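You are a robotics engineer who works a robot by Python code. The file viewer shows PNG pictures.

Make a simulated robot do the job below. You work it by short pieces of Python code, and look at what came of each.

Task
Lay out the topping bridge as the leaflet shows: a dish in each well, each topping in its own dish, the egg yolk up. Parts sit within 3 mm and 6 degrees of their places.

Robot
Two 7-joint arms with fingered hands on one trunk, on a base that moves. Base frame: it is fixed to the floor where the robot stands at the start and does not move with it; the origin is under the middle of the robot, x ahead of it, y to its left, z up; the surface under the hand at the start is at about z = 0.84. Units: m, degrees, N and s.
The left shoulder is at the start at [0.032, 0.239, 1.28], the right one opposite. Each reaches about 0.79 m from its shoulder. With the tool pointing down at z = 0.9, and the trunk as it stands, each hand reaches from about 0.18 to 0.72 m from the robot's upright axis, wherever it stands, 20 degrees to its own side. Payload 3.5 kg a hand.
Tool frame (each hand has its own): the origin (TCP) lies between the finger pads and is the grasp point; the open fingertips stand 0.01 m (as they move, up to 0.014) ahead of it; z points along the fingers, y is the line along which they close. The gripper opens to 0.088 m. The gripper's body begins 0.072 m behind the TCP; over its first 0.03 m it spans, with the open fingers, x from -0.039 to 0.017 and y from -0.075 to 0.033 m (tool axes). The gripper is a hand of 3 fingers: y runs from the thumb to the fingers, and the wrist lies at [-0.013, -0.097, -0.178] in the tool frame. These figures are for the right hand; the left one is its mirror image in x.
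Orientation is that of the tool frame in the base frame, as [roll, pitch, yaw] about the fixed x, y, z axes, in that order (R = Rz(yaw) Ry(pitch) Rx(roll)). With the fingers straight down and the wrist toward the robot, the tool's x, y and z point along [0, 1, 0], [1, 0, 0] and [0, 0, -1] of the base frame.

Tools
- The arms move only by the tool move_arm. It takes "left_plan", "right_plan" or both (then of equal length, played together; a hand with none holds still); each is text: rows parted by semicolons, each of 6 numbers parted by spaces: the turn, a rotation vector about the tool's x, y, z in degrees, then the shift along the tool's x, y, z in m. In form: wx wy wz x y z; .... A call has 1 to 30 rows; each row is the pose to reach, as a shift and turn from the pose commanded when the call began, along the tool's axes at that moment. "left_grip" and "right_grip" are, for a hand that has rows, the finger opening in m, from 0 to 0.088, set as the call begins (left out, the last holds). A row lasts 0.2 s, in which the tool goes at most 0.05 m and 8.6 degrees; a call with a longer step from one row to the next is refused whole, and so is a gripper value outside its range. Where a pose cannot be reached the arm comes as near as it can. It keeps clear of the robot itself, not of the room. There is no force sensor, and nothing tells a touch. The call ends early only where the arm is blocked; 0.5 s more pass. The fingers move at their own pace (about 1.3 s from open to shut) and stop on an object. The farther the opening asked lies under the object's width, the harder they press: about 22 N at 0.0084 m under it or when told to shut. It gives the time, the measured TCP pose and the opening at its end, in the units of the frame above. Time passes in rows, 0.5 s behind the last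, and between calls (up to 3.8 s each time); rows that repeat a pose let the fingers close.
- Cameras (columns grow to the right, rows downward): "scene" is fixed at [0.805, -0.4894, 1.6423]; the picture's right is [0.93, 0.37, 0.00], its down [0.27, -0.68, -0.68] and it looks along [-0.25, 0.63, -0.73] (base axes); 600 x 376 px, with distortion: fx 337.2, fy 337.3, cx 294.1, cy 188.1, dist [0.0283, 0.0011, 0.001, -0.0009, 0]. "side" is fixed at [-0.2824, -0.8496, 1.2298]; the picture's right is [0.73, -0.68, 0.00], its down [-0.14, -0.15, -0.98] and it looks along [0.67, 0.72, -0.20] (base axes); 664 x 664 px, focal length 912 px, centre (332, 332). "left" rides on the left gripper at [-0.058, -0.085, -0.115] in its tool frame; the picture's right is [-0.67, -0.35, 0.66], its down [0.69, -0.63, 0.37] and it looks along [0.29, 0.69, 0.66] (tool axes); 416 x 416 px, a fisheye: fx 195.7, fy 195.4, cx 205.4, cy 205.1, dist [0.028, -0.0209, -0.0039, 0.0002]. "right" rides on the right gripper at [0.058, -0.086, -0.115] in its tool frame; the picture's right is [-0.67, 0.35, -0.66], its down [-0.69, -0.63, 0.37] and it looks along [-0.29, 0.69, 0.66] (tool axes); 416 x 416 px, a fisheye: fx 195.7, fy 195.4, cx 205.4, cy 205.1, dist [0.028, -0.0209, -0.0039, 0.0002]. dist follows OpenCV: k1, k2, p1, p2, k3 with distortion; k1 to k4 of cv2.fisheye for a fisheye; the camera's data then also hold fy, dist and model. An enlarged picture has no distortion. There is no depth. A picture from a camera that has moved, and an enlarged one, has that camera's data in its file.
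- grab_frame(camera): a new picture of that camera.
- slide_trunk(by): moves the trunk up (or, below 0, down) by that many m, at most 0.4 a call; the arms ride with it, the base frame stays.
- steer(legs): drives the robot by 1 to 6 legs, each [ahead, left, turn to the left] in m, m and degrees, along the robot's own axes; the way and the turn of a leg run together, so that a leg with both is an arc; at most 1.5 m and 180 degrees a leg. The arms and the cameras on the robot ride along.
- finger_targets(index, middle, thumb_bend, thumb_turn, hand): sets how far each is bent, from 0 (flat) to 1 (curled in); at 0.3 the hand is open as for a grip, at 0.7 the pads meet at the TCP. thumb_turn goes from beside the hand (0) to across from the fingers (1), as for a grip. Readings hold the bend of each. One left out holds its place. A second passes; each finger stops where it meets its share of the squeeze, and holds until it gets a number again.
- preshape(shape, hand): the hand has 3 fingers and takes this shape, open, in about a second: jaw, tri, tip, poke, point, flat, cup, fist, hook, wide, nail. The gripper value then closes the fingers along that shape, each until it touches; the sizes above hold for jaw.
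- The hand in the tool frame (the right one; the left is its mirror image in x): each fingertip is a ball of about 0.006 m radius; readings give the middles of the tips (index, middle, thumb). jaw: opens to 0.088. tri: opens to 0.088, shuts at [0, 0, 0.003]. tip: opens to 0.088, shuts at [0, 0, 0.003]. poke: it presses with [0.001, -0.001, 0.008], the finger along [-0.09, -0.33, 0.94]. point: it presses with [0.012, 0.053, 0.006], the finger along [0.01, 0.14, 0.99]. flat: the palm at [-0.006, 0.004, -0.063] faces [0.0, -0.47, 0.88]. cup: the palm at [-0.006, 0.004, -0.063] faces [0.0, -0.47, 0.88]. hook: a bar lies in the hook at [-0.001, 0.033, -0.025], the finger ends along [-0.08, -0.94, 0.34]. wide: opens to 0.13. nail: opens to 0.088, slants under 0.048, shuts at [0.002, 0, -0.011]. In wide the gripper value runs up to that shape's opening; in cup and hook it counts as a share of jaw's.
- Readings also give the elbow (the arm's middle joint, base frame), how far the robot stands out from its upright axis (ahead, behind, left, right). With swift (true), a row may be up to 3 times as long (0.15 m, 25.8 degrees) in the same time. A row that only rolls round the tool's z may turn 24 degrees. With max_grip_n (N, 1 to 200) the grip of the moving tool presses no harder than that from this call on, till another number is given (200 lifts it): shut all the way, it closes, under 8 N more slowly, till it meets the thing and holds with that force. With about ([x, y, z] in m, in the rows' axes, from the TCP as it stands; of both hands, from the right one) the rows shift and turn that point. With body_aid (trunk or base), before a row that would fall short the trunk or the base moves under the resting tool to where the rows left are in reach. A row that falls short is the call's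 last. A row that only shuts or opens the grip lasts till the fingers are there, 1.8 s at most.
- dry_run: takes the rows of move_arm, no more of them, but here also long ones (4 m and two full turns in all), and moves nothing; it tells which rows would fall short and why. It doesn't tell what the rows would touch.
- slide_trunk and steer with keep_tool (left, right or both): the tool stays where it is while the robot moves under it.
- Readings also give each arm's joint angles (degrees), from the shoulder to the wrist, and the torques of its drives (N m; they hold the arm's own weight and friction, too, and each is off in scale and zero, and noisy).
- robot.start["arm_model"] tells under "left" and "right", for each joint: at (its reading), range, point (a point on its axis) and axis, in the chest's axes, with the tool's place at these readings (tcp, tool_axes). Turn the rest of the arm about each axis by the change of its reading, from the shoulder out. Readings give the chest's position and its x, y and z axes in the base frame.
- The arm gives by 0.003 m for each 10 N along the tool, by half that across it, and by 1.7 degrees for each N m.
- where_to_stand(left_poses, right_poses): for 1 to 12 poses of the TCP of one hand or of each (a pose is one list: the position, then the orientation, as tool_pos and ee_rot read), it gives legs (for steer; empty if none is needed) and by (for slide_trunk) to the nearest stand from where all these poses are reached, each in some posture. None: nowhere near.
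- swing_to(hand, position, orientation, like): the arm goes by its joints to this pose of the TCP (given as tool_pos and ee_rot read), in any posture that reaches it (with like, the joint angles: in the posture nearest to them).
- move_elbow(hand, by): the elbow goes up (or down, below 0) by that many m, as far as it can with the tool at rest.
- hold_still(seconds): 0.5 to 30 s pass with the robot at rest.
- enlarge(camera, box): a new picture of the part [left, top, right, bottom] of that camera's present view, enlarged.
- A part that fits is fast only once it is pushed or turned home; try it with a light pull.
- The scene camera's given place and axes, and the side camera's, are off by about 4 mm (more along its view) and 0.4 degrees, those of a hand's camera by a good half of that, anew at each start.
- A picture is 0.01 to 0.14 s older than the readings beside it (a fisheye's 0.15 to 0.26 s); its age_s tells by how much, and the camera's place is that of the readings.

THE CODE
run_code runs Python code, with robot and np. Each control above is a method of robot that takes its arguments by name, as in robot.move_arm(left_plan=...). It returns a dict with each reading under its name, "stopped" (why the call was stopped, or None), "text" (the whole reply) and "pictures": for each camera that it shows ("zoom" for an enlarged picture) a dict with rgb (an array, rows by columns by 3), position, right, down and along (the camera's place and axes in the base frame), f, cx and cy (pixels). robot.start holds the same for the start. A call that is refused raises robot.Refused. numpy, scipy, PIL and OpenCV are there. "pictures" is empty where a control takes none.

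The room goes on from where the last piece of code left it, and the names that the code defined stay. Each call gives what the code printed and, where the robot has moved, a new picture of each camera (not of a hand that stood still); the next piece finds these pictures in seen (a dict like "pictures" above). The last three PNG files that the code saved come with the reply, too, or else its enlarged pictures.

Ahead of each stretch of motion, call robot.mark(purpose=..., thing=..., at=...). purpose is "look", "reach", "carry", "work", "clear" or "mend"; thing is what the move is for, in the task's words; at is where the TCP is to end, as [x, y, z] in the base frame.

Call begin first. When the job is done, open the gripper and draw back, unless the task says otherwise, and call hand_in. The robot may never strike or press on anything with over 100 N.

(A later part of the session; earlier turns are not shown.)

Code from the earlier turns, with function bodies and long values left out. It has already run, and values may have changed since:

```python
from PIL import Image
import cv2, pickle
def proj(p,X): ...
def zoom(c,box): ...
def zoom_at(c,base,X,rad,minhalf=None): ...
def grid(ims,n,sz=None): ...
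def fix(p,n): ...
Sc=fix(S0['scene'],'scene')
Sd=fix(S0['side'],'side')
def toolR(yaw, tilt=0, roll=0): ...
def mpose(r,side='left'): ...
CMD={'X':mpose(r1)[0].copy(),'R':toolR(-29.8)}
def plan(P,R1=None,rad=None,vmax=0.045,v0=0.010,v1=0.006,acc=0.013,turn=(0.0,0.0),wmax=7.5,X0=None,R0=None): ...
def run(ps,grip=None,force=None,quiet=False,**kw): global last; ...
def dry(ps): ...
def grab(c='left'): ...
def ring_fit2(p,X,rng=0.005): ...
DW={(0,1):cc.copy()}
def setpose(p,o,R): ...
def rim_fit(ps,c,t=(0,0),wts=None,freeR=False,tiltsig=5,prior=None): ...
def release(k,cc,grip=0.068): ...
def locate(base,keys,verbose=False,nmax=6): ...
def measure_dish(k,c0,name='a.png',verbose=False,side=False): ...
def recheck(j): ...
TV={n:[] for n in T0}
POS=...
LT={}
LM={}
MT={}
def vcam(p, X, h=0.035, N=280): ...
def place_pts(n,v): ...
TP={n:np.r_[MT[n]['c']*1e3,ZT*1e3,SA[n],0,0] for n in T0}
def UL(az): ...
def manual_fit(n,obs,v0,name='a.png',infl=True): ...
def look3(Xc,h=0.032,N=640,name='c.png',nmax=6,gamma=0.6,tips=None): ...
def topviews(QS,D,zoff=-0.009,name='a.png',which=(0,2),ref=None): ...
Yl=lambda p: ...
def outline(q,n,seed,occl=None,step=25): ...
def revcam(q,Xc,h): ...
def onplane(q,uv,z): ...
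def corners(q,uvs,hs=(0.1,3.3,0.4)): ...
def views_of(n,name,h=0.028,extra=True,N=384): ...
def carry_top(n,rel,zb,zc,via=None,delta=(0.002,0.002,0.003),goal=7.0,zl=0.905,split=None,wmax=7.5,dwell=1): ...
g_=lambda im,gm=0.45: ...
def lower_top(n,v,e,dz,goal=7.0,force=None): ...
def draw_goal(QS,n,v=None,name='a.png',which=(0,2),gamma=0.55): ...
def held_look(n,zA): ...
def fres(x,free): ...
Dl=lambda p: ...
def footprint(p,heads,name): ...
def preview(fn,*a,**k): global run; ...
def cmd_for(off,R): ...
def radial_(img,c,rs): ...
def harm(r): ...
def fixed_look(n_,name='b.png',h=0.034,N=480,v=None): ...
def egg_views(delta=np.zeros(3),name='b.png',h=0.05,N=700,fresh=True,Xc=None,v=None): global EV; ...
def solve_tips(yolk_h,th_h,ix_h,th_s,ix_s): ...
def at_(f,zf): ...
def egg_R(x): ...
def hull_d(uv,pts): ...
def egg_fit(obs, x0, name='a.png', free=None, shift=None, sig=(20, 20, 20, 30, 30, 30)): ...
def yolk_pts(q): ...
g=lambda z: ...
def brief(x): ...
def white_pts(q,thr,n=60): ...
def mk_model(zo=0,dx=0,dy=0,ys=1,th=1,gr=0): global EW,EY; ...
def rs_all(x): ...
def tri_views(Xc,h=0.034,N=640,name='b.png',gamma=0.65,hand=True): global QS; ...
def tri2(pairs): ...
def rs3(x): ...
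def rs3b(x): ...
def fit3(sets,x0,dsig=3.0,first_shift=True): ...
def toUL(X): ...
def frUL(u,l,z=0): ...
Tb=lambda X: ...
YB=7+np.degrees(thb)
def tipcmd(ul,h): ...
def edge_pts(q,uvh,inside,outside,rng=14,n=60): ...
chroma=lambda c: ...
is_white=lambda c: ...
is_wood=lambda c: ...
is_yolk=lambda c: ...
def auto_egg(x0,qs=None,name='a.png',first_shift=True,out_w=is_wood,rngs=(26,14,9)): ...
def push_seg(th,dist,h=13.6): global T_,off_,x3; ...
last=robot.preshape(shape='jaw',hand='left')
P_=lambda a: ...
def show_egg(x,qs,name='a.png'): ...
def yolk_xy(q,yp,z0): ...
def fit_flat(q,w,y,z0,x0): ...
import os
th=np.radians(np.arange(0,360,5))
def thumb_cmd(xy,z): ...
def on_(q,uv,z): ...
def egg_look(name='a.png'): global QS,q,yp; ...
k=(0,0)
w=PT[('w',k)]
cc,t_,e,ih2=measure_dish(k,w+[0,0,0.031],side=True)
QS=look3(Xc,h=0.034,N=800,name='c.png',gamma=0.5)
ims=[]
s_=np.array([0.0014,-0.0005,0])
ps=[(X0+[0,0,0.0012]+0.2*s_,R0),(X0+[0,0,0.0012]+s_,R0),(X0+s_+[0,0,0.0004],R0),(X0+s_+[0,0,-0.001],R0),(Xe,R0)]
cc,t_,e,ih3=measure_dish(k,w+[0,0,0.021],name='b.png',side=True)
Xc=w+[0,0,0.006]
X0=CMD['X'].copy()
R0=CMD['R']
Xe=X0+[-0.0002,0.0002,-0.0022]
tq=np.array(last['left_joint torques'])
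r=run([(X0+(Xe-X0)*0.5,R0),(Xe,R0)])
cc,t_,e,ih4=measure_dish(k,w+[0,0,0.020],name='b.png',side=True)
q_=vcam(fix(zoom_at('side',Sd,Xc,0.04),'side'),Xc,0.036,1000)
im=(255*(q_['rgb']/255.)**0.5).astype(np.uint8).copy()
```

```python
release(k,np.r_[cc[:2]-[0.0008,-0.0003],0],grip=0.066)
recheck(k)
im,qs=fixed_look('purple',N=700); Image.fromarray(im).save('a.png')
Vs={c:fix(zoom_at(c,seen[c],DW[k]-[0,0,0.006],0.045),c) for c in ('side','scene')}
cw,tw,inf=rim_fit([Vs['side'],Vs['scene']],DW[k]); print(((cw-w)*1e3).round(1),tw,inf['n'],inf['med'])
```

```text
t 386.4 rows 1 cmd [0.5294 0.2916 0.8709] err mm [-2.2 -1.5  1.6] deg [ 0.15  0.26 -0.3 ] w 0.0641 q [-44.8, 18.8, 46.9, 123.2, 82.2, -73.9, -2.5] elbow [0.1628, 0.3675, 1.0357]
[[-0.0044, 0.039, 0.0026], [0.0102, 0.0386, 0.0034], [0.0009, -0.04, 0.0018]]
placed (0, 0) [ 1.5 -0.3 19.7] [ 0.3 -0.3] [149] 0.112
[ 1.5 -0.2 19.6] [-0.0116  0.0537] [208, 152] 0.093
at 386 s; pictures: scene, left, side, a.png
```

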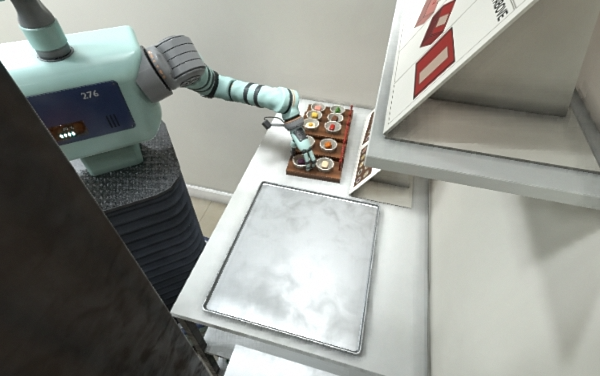

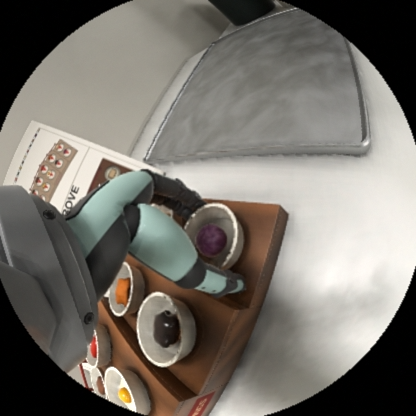

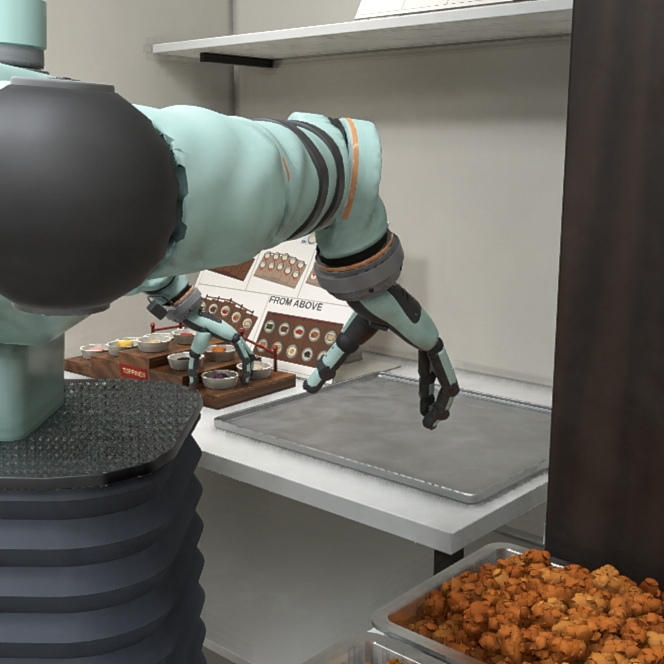

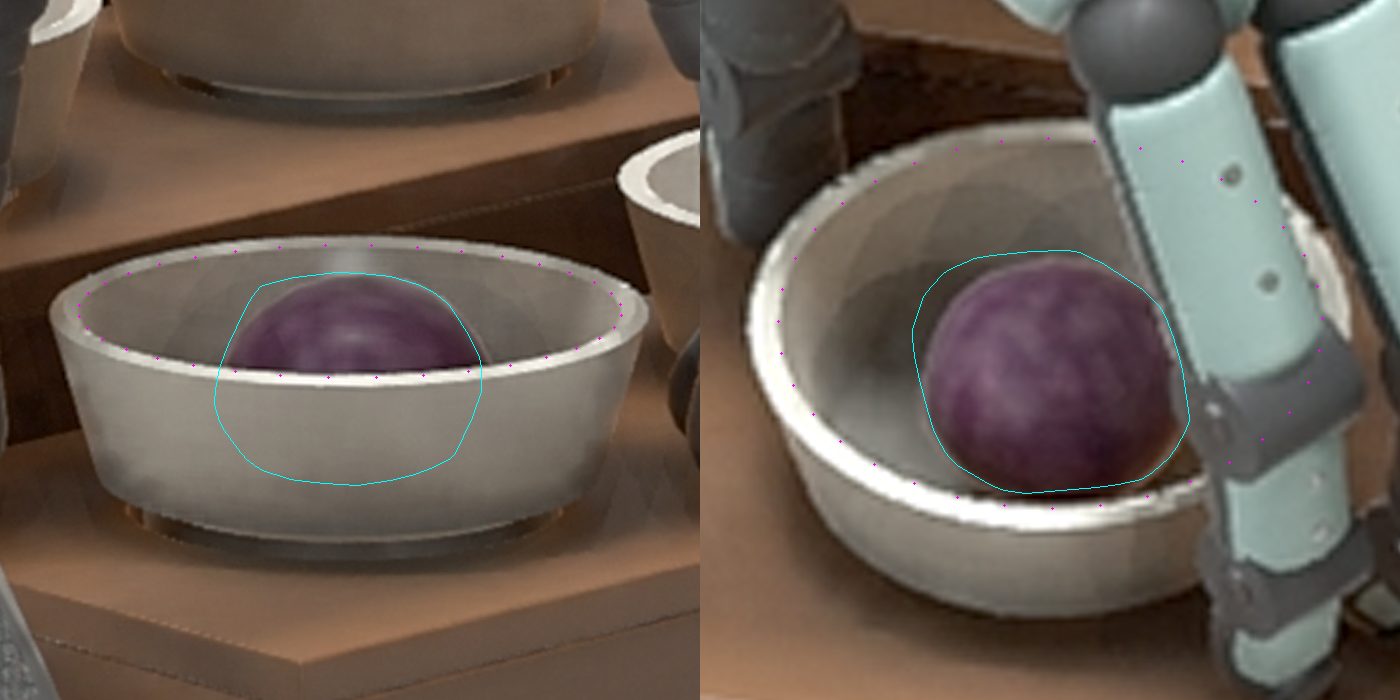

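```python
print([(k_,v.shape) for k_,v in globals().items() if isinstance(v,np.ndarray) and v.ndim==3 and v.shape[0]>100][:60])
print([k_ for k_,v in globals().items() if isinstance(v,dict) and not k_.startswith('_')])
print(sorted(os.listdir('.'))[:80])
z=zoom('side',[245,290,345,390]); Image.fromarray(z['rgb']).resize((1328,1328),Image.LANCZOS).save('a.png')
```

```text
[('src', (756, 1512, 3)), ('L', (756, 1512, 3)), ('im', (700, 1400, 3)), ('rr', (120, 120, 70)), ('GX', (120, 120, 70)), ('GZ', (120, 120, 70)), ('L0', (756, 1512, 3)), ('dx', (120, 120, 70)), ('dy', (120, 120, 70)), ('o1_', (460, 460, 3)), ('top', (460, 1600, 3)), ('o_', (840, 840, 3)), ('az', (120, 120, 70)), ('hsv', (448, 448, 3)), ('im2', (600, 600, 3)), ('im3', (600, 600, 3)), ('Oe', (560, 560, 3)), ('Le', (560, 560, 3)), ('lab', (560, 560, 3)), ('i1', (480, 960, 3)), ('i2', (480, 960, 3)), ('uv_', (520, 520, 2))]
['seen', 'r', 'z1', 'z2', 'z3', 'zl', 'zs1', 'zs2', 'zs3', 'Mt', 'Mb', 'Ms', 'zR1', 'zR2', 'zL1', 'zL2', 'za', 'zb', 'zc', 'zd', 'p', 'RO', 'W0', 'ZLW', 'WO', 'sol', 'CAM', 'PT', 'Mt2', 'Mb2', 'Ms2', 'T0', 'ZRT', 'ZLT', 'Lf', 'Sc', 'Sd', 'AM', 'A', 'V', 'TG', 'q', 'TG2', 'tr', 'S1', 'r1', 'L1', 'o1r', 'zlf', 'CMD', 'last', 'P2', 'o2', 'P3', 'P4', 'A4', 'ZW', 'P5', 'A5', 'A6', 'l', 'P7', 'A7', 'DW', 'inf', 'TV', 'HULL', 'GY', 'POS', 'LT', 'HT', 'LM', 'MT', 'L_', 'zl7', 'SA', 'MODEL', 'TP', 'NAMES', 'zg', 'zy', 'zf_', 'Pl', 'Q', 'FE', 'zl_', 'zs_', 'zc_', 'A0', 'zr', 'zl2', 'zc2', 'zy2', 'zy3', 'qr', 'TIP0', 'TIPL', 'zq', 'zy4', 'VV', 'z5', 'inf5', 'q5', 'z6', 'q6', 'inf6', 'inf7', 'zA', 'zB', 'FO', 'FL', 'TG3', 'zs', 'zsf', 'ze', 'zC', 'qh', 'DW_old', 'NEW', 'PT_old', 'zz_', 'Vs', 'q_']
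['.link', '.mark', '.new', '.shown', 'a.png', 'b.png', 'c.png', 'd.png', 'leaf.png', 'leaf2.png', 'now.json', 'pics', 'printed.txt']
at 386 s; pictures: a.png
```

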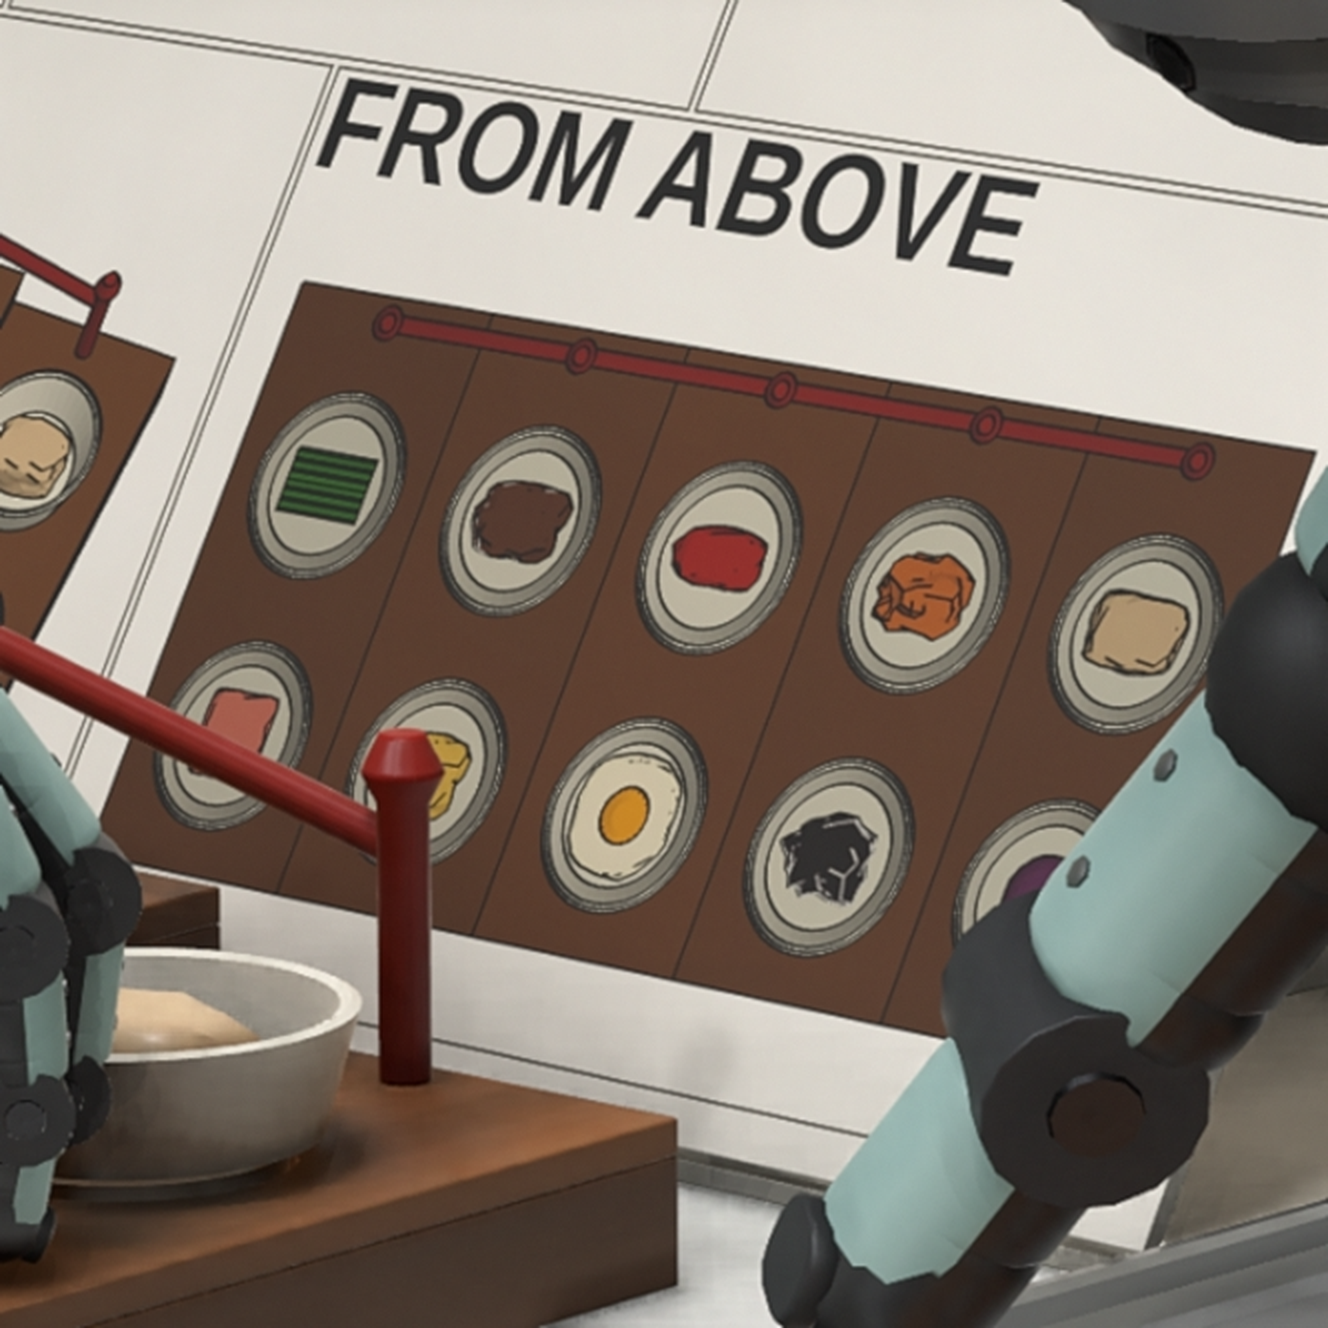

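View /workdir/runs/start0/leaf2.png

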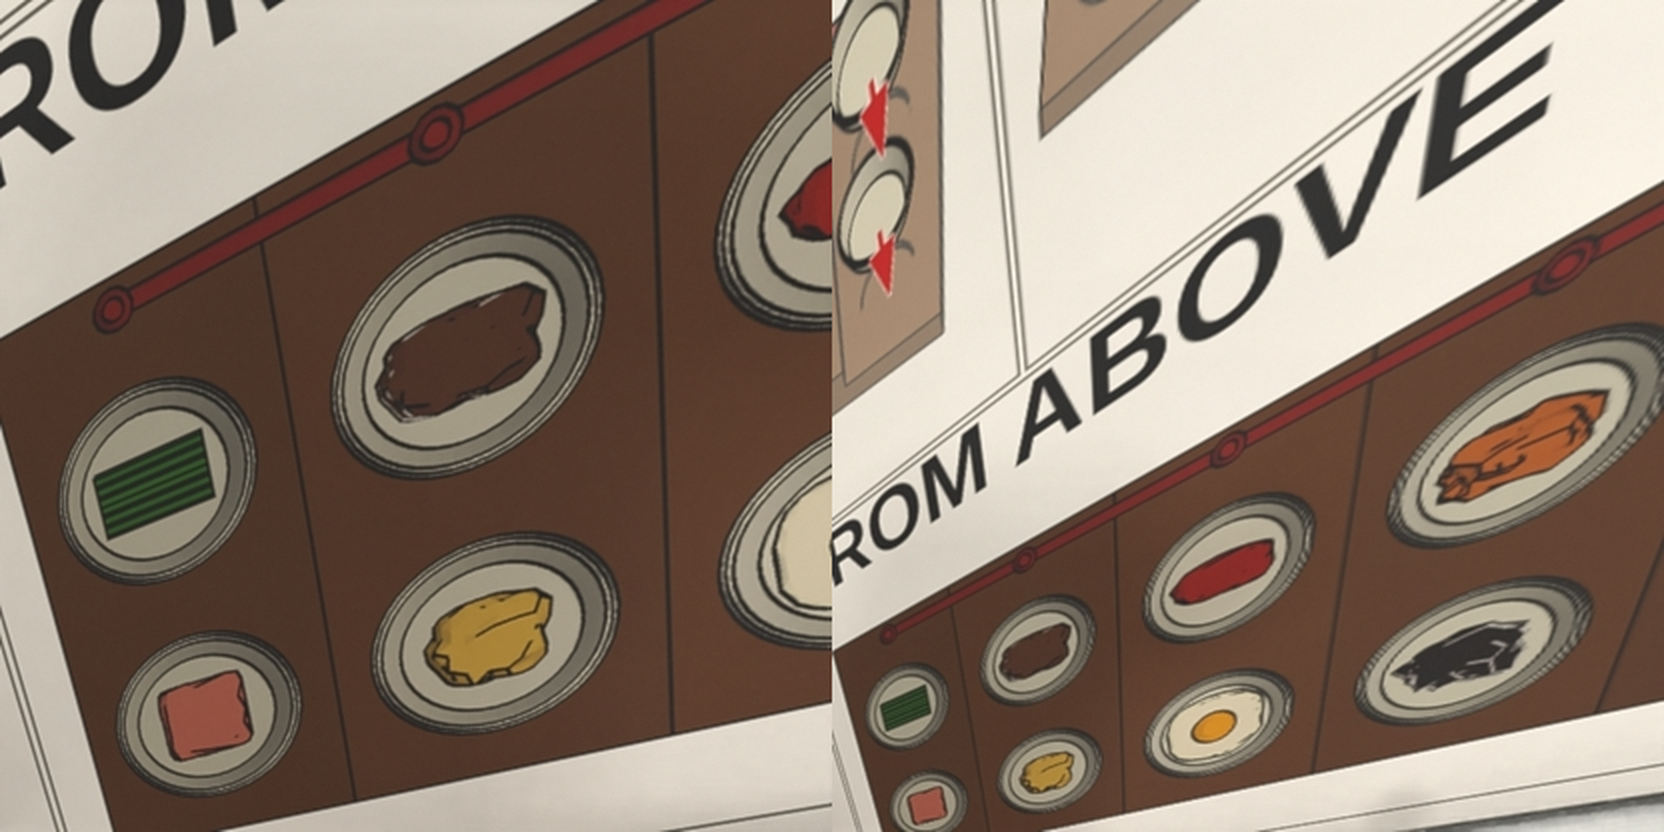

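```python
print({k_:(x if np.size(x)<8 else np.shape(x)) for k_,x in MT['brown'].items()})
ims=[]
for n in ['brown','red','tan','orange','yellow','black']:
    im=(255*(LT[n]/255.)**0.7).astype(np.uint8).copy(); m=LM[n].astype(np.uint8)
    c1=max(cv2.findContours(m,cv2.RETR_EXTERNAL,cv2.CHAIN_APPROX_NONE)[0],key=len)[:,0]
    c2=399-c1
    cv2.polylines(im,[c2.astype(np.int32)],True,(0,255,255),1)
    d=np.linalg.norm(c1[:,None]-c2[None],axis=2).min(1); print(n,'half-turn outline diff px max/mean',d.max().round(1),d.mean().round(1), c1.min(0),c1.max(0))
    ims.append(cv2.resize(im,(600,600)))
Image.fromarray(grid(ims,3)).save('a.png')
```

```text
{'c': array([ 0.7148, -0.1794]), 'off': array([0.0001, 0.0001]), 'mins': [144, 325], 'err': (360,), 'rl': (360,), 'rh': (360,)}
brown half-turn outline diff px max/mean 21.4 4.8 [ 47 103] [347 298]
red half-turn outline diff px max/mean 13.0 4.6 [ 47 121] [340 275]
tan half-turn outline diff px max/mean 9.2 4.2 [ 58 104] [342 296]
orange half-turn outline diff px max/mean 12.4 4.9 [56 95] [335 301]
yellow half-turn outline diff px max/mean 21.9 5.8 [71 91] [323 309]
black half-turn outline diff px max/mean 31.1 11.4 [45 91] [323 300]
at 386 s; pictures: a.png
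```

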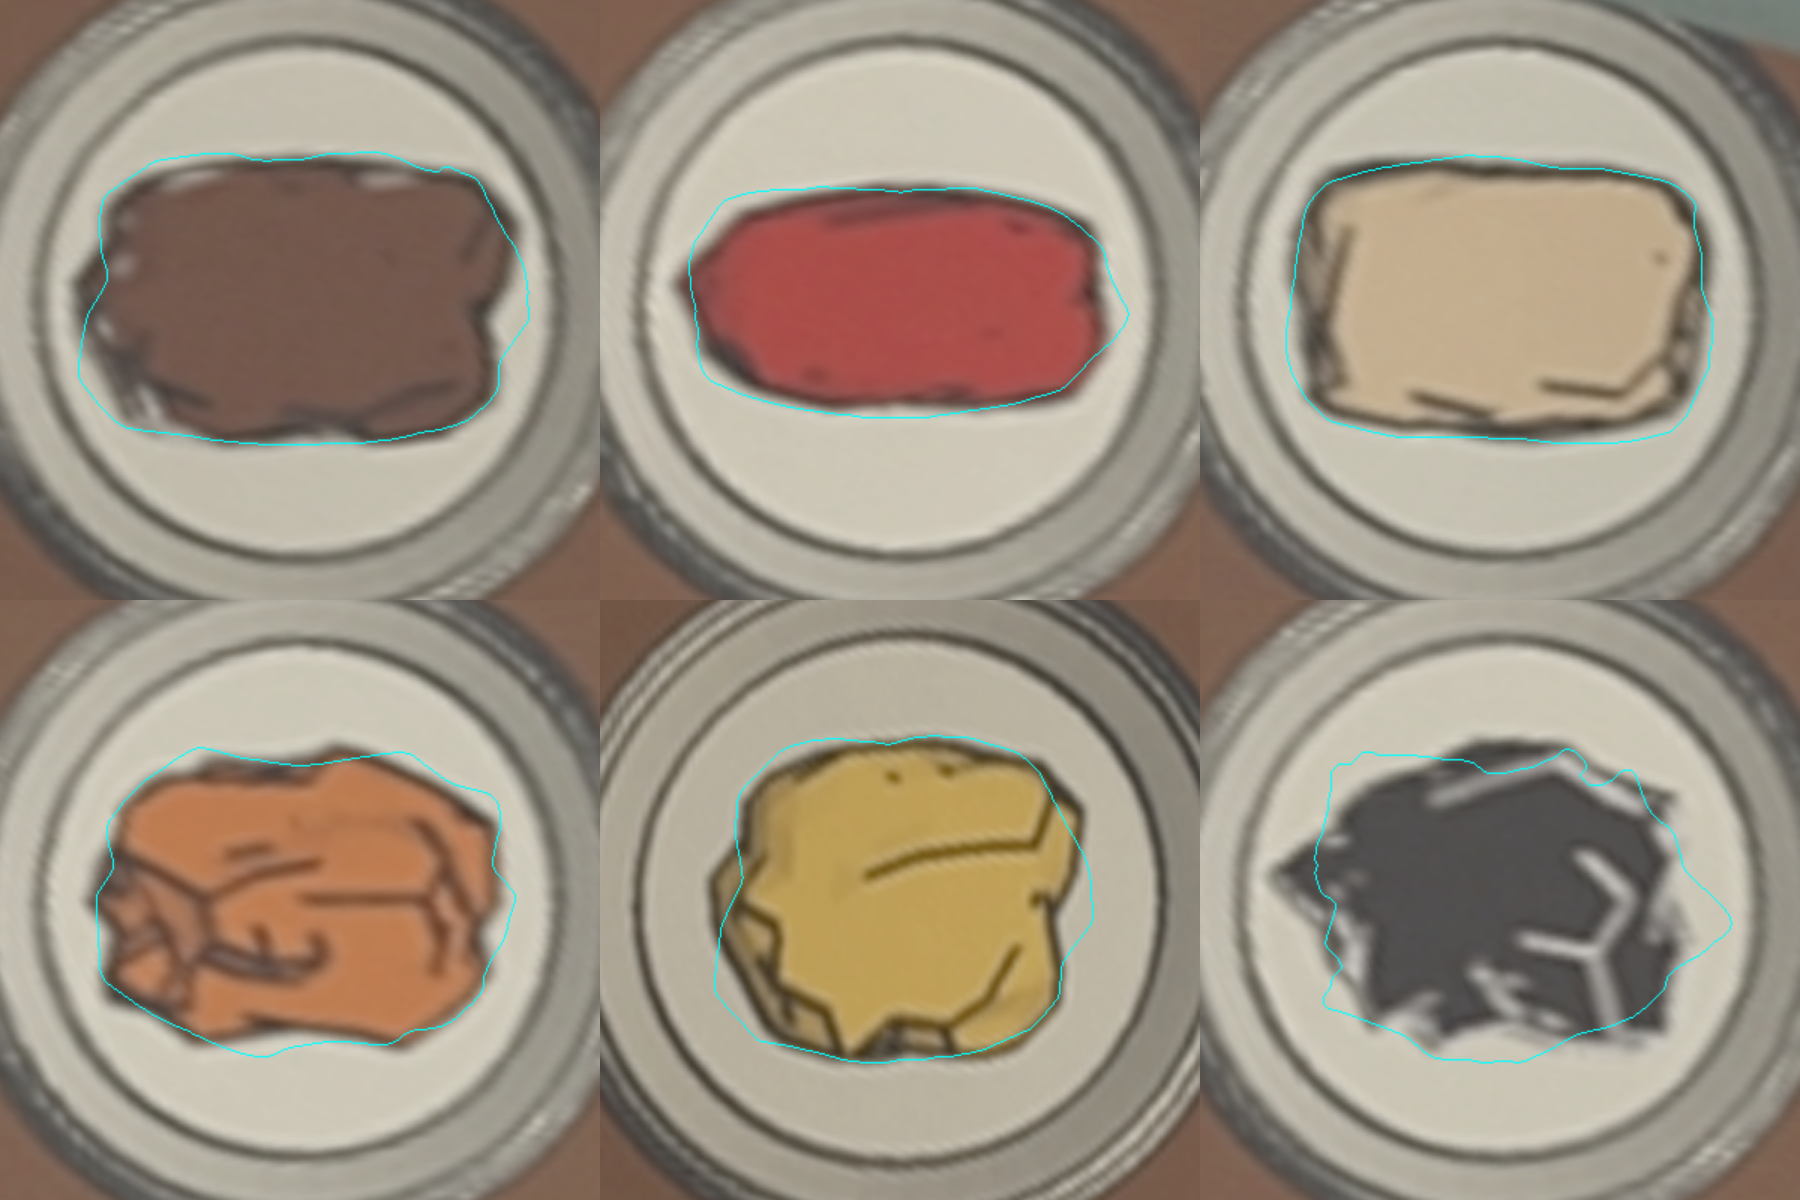

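```python
P=grab(); pf=fix(P,'left')
Rc_=np.c_[pf['right'],pf['down'],pf['along']]; Xm,Rm=mpose(last)
Rtc=Rm.T@Rc_; ptc=Rm.T@(pf['position']-Xm); print(ptc)
mask=np.zeros((416,416),np.uint8)
cv2.fillPoly(mask,[np.array([(0,180),(65,205),(100,178),(150,165),(185,178),(210,205),(200,222),(185,225),(205,255),(245,272),(248,292),(215,298),(160,275),(128,258),(100,310),(85,365),(60,378),(0,330)],np.int32)],1)
mask=cv2.dilate(mask,np.ones((7,7),np.uint8))
def view_at(X,R):
    p_=dict(pf); Rw=R@Rtc; p_['position']=X+R@ptc; p_['right'],p_['down'],p_['along']=Rw.T; return p_
out=[]
for yaw in (-40,-29,-20,-10,0,10,20):
  for x in np.arange(0.44,0.58,0.02):
    for y in np.arange(0.28,0.50,0.02):
      for z in (0.98,1.0,1.02):
        p_=view_at(np.array([x,y,z]),toolR(yaw)); ok=0; el=[]
        for k_ in DW:
            uv=proj(p_,DW[k_]+0.02*np.c_[np.cos(th[::6]),np.sin(th[::6]),0*th[::6]]-[0,0,0.004]); 
            ins=(np.hypot(*(uv-205).T)<198).all()
            if ins and not mask[uv[:,1].astype(int),uv[:,0].astype(int)].any(): ok+=1
            d=p_['position']-DW[k_]; el.append(np.degrees(np.arctan2(d[2],np.hypot(*d[:2]))))
        out.append((ok,min(el),yaw,x,y,z))
out.sort(key=lambda o:(-o[0],-o[1]+abs(o[2]+29)*0.05+60*np.hypot(o[3]-0.5,o[4]-0.3)))
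for o in out[:15]: print(np.round(o,2))
print(last['text'][-900:])
```

```text
[-0.056  -0.0862 -0.1135]
[  9.    51.44 -20.     0.56   0.46   1.02]
[  9.    50.35 -29.     0.56   0.46   1.02]
[  9.    52.18 -10.     0.56   0.48   1.02]
[  9.    47.29 -29.     0.54   0.42   1.02]
[  9.    50.01 -20.     0.54   0.46   1.02]
[  9.    45.98 -29.     0.52   0.42   1.02]
[  9.    49.77 -10.     0.56   0.46   1.02]
[  9.    48.45 -29.     0.54   0.46   1.02]
[  9.    49.14 -20.     0.56   0.46   1.  ]
[  9.    46.87 -20.     0.56   0.42   1.02]
[  9.    50.18 -20.     0.56   0.48   1.02]
[  9.    47.96 -20.     0.52   0.46   1.02]
[  9.    48.53 -40.     0.56   0.46   1.02]
[  9.    48.55 -10.     0.54   0.46   1.02]
[  9.    46.64 -40.     0.52   0.44   1.02]
es: [-44.8, 18.8, 46.9, 123.2, 82.2, -73.9, -2.5]
left_joint torques: [-6.36, 5.48, 3.78, 3.45, 0.36, 0.29, -0.06]
left_elbow: [0.1628, 0.3675, 1.0357]
right_tool_pos: [0.2265, -0.3442, 1.0316]
right_ee_rot: [-163.2, -19.9, 50.6]
right_width: 0.088
right_shape: jaw
right_bend: [0.3, 0.3, 0.3, 0.97]
right_fingertips: [[0.0051, 0.0493, 0.0022], [-0.0092, 0.05, 0.0032], [-0.0008, -0.0503, 0.001]]
right_joint angles: [57.5, 74.1, -53.3, 138.5, 93.3, -78.4, 100.2]
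right_joint torques: [9.18, 5.02, 5.27, 0.05, -0.16, 0.27, 0.05]
right_elbow: [-0.1157, -0.5065, 1.2133]
left joints allow a turn about the tool's z of: [240.0, -250.0]
trunk travel left (down, up): [-0.301, 0.154]
robot x, y, heading: [0.0735, -0.0063, -43.4]
stands out: [0.415, 0.269, 0.569, 0.553]
chest position: [0.0673, 0.0003, 1.2282]
chest axes: [[0.7219, -0.6891, -0.0636], [0.6905, 0.7233, -0.0002], [0.0461, -0.0437, 0.998]]
at 386 s; pictures: none, as the robot has not moved
```

```python
X0=CMD['X'].copy(); Xv=np.array([0.52,0.41,1.015])
ps=plan([np.r_[X0[:2],0.97],Xv],rad=[(0.06,0.07)],v0=0.006,v1=0.006)
for X,R in ps: print(X.round(4))
t=dry(ps); print(t); assert t.startswith('every')
robot.mark(purpose='clear',thing='the laid-out topping bridge',at=Xv.tolist())
r=run(ps)
recheck((0,0))
```

```text
[0.5294 0.2916 0.8825]
[0.5294 0.2916 0.9059]
[0.529  0.2967 0.9405]
[0.5271 0.3212 0.9748]
[0.5244 0.3545 0.9938]
[0.5222 0.3818 1.0043]
[0.5208 0.4003 1.0113]
[0.52  0.41  1.015]
every row is in reach
t 389.0 rows 8 cmd [0.52  0.41  1.015] err mm [-0.9 -1.1  1.3] deg [ 0.06  0.31 -0.3 ] w 0.0642 q [-53.2, 29.1, 75.7, 114.1, 117.4, -95.1, -3.1] elbow [0.1753, 0.4194, 1.1061]
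placed (0, 0) [ 1.5 -0.5 19.7] [ 0.1 -0. ] [238] 0.098
at 389 s; pictures: scene, left, side, 1964_zoom.png
```

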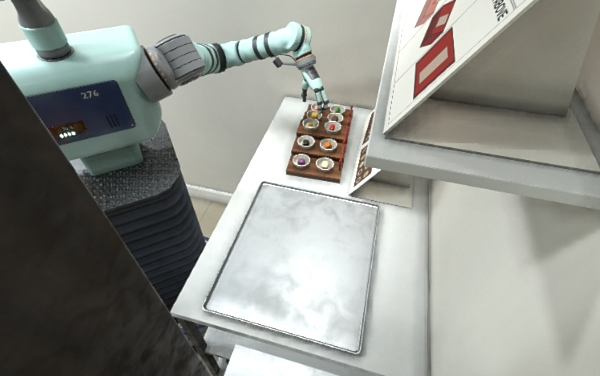

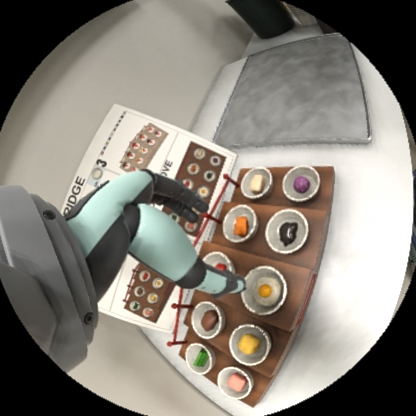

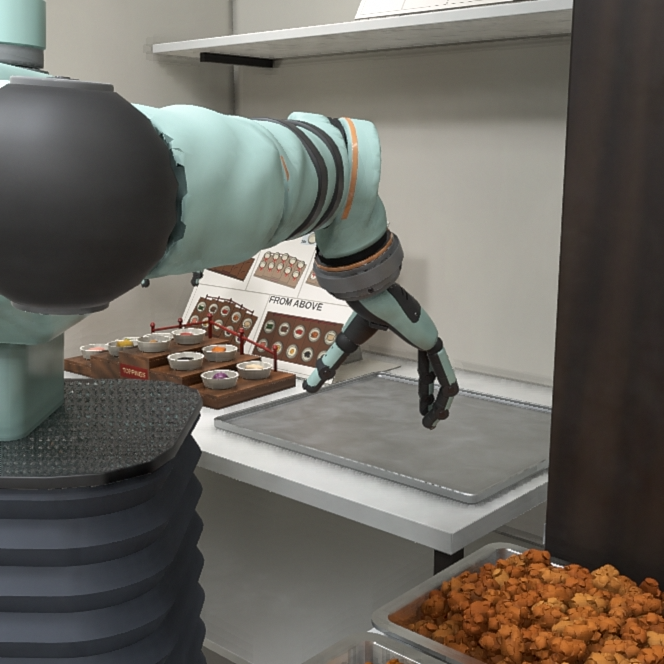

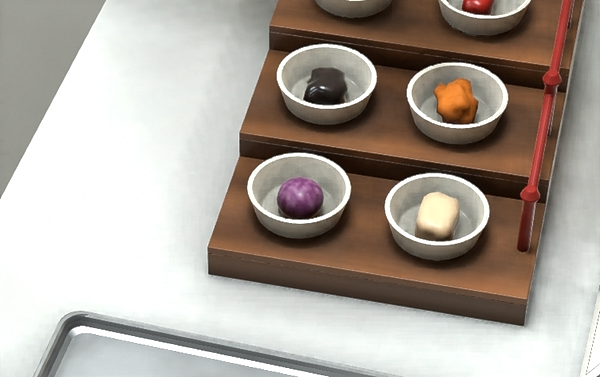

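```python
P=grab(); o,R=locate(P,[('p',j) for j in DW],nmax=9)
FV={}
def aligned(n):
    k=POS[n]; Xc=DW[k]-[0,0,0.006]; out=[]
    V=setpose(zoom_at('left',P,Xc,0.040),o,R)
    c,s=ring_fit2(V,DW[k],0.003); cl,t,inf=rim_fit([V],c)
    print(n,'hand rim',((cl-DW[k])*1e3).round(1),t.round(1),inf['n'],inf['med'])
    if inf['n'][0]>100 and inf['med']<0.15:
        d=cl-V['position']; d/=np.linalg.norm(d); e_=DW[k]-cl; e_-=d*(e_@d); V=setpose(V,o+e_,R)
    return [vcam(V,Xc,0.031,620),vcam(fix(zoom_at('scene',Sc,Xc,0.044),'scene'),Xc,0.031,620),vcam(fix(zoom_at('side',Sd,Xc,0.04),'side'),Xc,0.031,620)]
for n in POS: FV[n]=aligned(n)
def sheet(ns,vs=None,name='a.png',which=(0,1,2)):
    ims=[]
    for n in ns:
        k=POS[n]
        for i in which:
            q_=FV[n][i]
            im=(255*(q_['rgb']/255.)**0.7).astype(np.uint8).copy()
            for u_ in proj(q_,DW[k]+0.0264*np.c_[np.cos(th),np.sin(th),0*th]): cv2.circle(im,tuple(int(round(x)) for x in u_),1,(255,0,255),-1)
            v=(vs or {}).get(n,np.r_[(DW[k]-[0,0,0.0153])*1e3,YB,0,0])
            cv2.polylines(im,[cv2.convexHull(proj(q_,place_pts(n,v)).round().astype(np.int32))],True,(0,255,255),1)
            ims.append(im)
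    Image.fromarray(grid(ims,len(which))).save(name)
sheet(['orange','yellow','brown'])
```

```text
pnp n 9 [-0.4  0.4  1.1] [-0.03 -0.02  0.12] maxres 1.3 hand-cmd [-0.4  1.   3.1] sd [0.57 0.56 0.45]
green hand rim [ 0.3  0.  -0. ] [-0.3 -0.1] [239] 0.066
brown hand rim [0.2 0.1 0.1] [-0.1  0.2] [240] 0.047
red hand rim [-1.   0.   1.6] [-0.   0.4] [97] 0.05
orange hand rim [ 0.4  0.1 -0.2] [-0.1  0.2] [240] 0.044
tan hand rim [ 0.6 -0.1 -0.3] [0.1 0. ] [240] 0.047
pink hand rim [ 0.4 -0.4  0.5] [-0.3  0.2] [214] 0.185
yellow hand rim [0.1 0.1 0.2] [-0.1  0.2] [238] 0.055
egg hand rim [0.1 0.1 0.2] [-0.   0.1] [218] 0.044
black hand rim [0.3 0.1 0. ] [-0.1  0.1] [240] 0.042
purple hand rim [ 0.4  0.  -0.2] [-0.1  0.1] [240] 0.051
at 389 s; pictures: a.png
```

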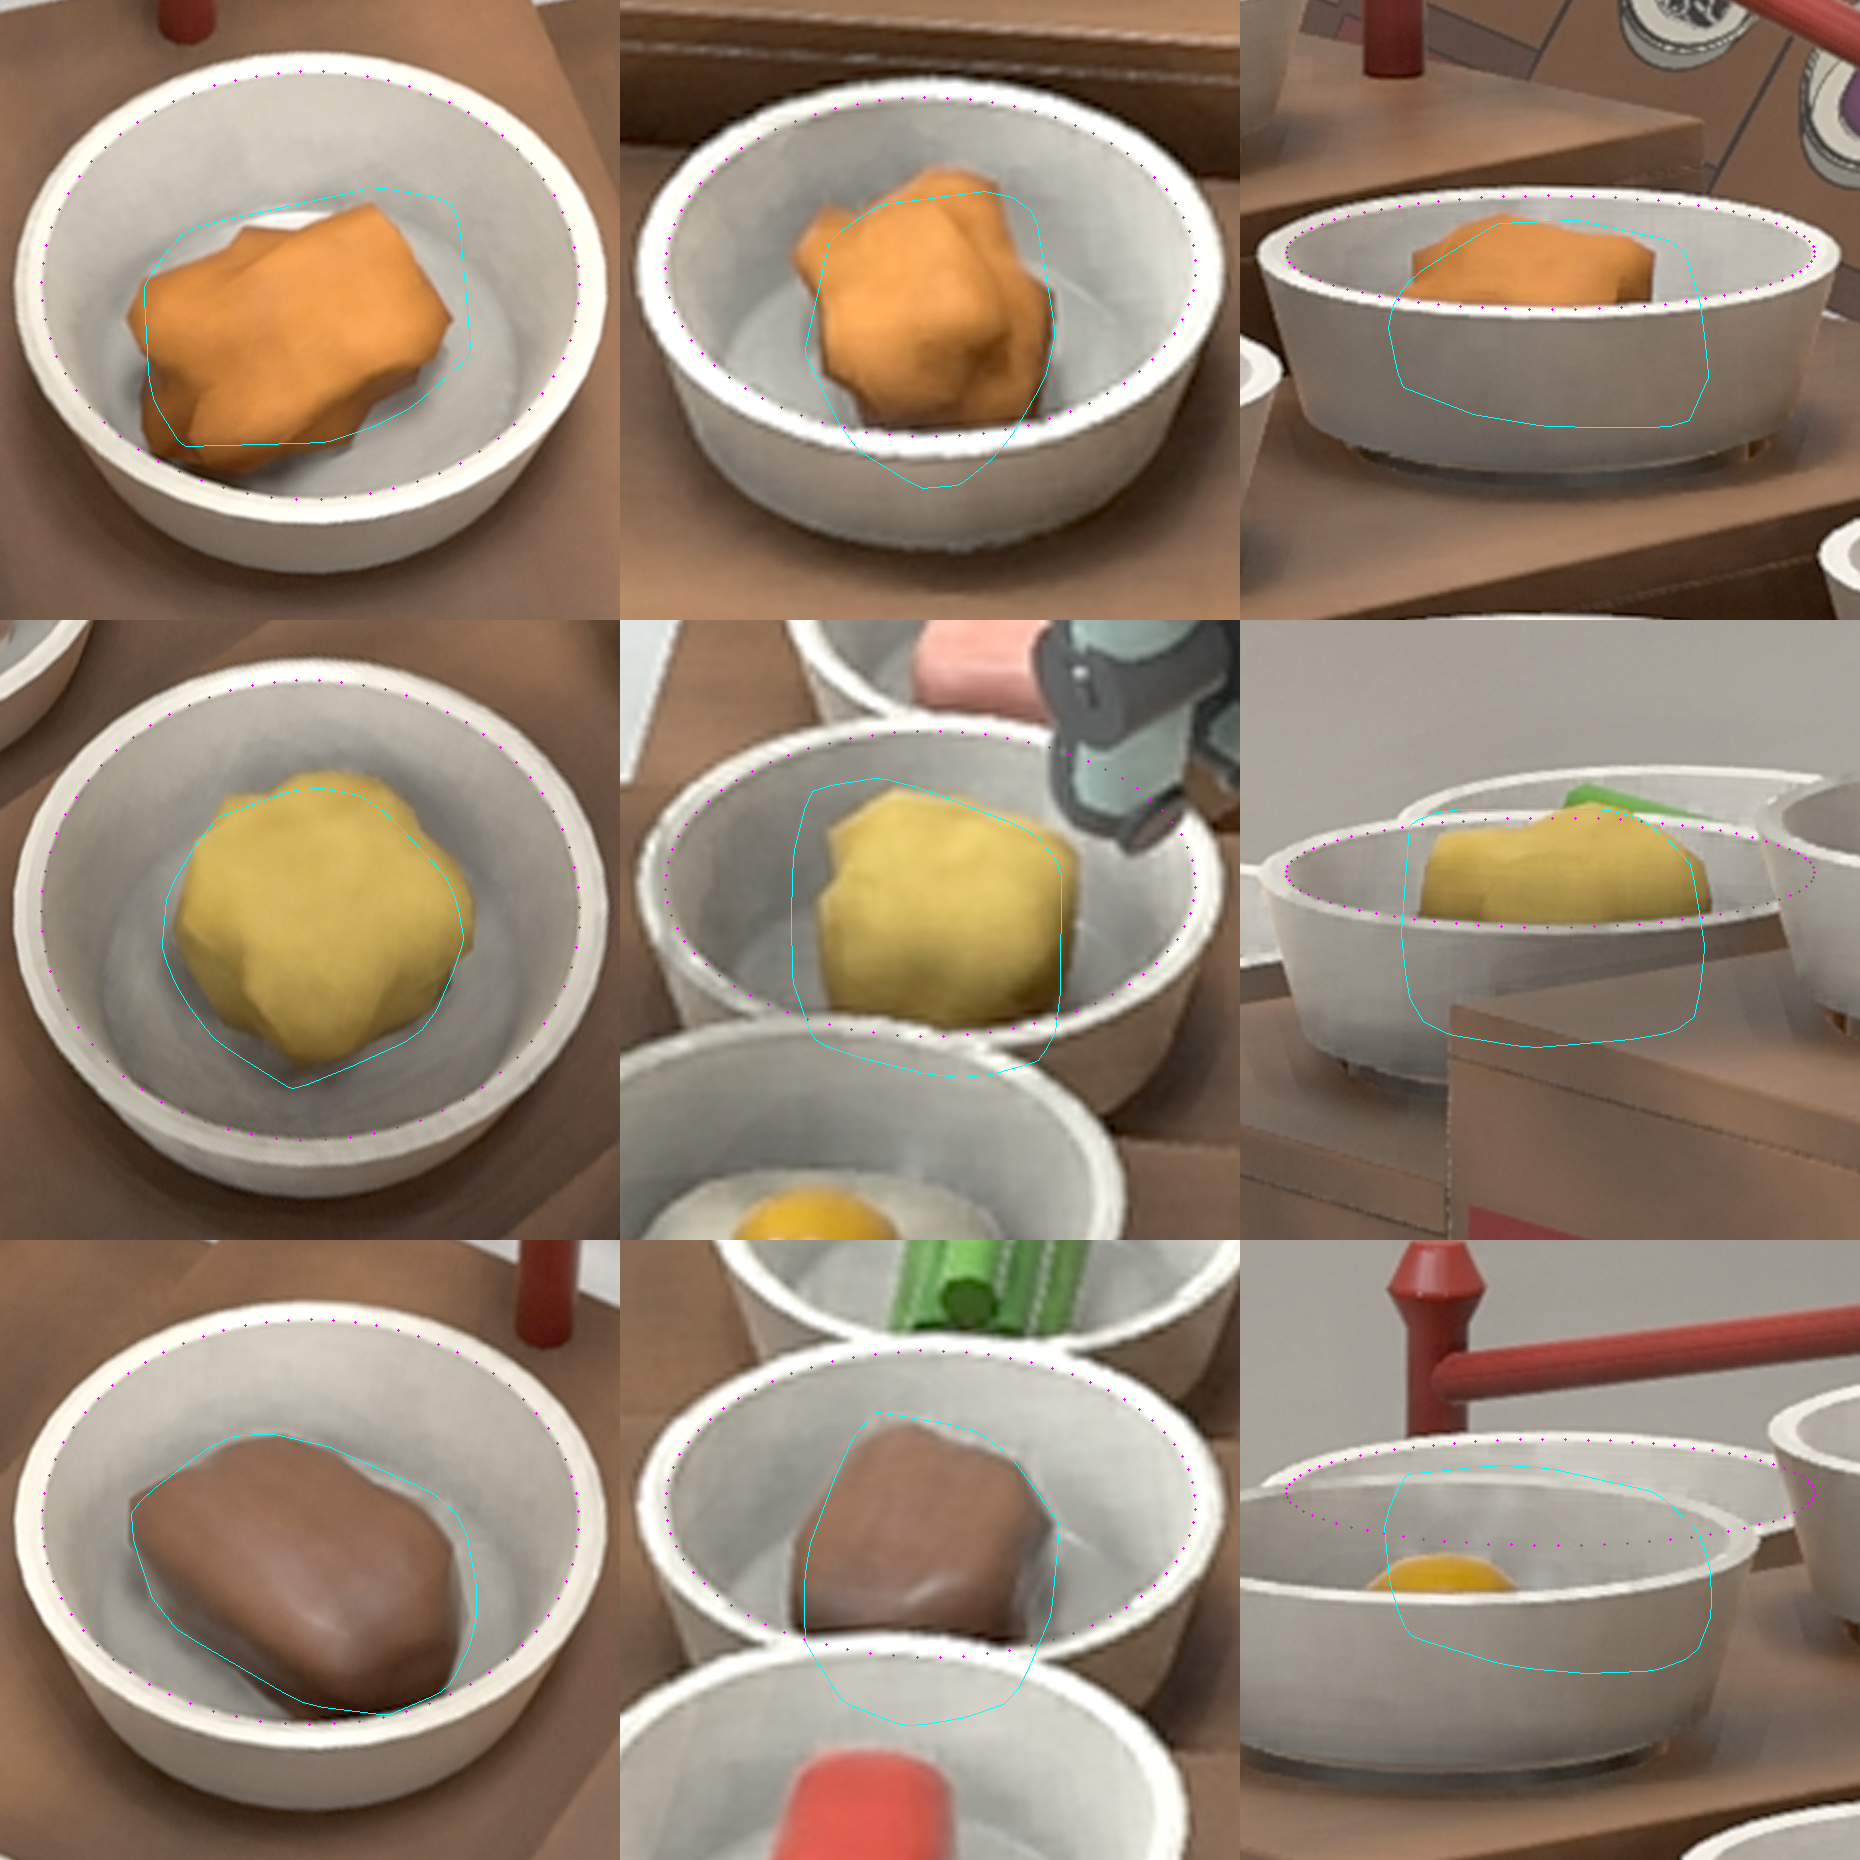

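```python
n='orange'; Xo=np.r_[TP[n][:2]*1e-3,0.8431+0.009]
OV=[vcam(p_,Xo,0.024,480) for p_ in TV[n]]
ims=[]
for q_ in OV:
    d=q_['position']-Xo; print(q_['position'].round(3), 'az',np.degrees(np.arctan2(d[1],d[0])).round(0),'rel',((np.degrees(np.arctan2(d[1],d[0]))+77+180)%360-180).round(0),'el',np.degrees(np.arctan2(d[2],np.hypot(*d[:2]))).round(0))
    im=(255*(q_['rgb']/255.)**0.8).astype(np.uint8).copy()
    cv2.polylines(im,[cv2.convexHull(proj(q_,place_pts(n,TP[n])).round().astype(np.int32))],True,(0,255,255),1); ims.append(im)
ims.append(cv2.resize(LT[n],(480,480)))
for q_ in FV[n]:
    d=q_['position']-DW[POS[n]]; print('now az rel',((np.degrees(np.arctan2(d[1],d[0]))-YB+180)%360-180).round(0),'el',np.degrees(np.arctan2(d[2],np.hypot(*d[:2]))).round(0))
Image.fromarray(grid(ims,4)).save('a.png')
```

```text
[ 0.67  -0.108  0.98 ] az -135.0 rel -58.0 el 49.0
[ 0.528 -0.139  0.98 ] az -153.0 rel -76.0 el 27.0
[ 0.443 -0.138  1.208] az -160.0 rel -83.0 el 48.0
[0.396 0.145 1.237] az 154.0 rel -129.0 el 44.0
[ 0.805 -0.484  1.638] az -83.0 rel -6.0 el 60.0
[-0.281 -0.849  1.23 ] az -141.0 rel -64.0 el 16.0
[ 0.609 -0.176  0.998] az -133.0 rel -56.0 el 36.0
now az rel 165.0 el 53.0
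now az rel -84.0 el 40.0
now az rel -134.0 el 12.0
at 389 s; pictures: a.png
```

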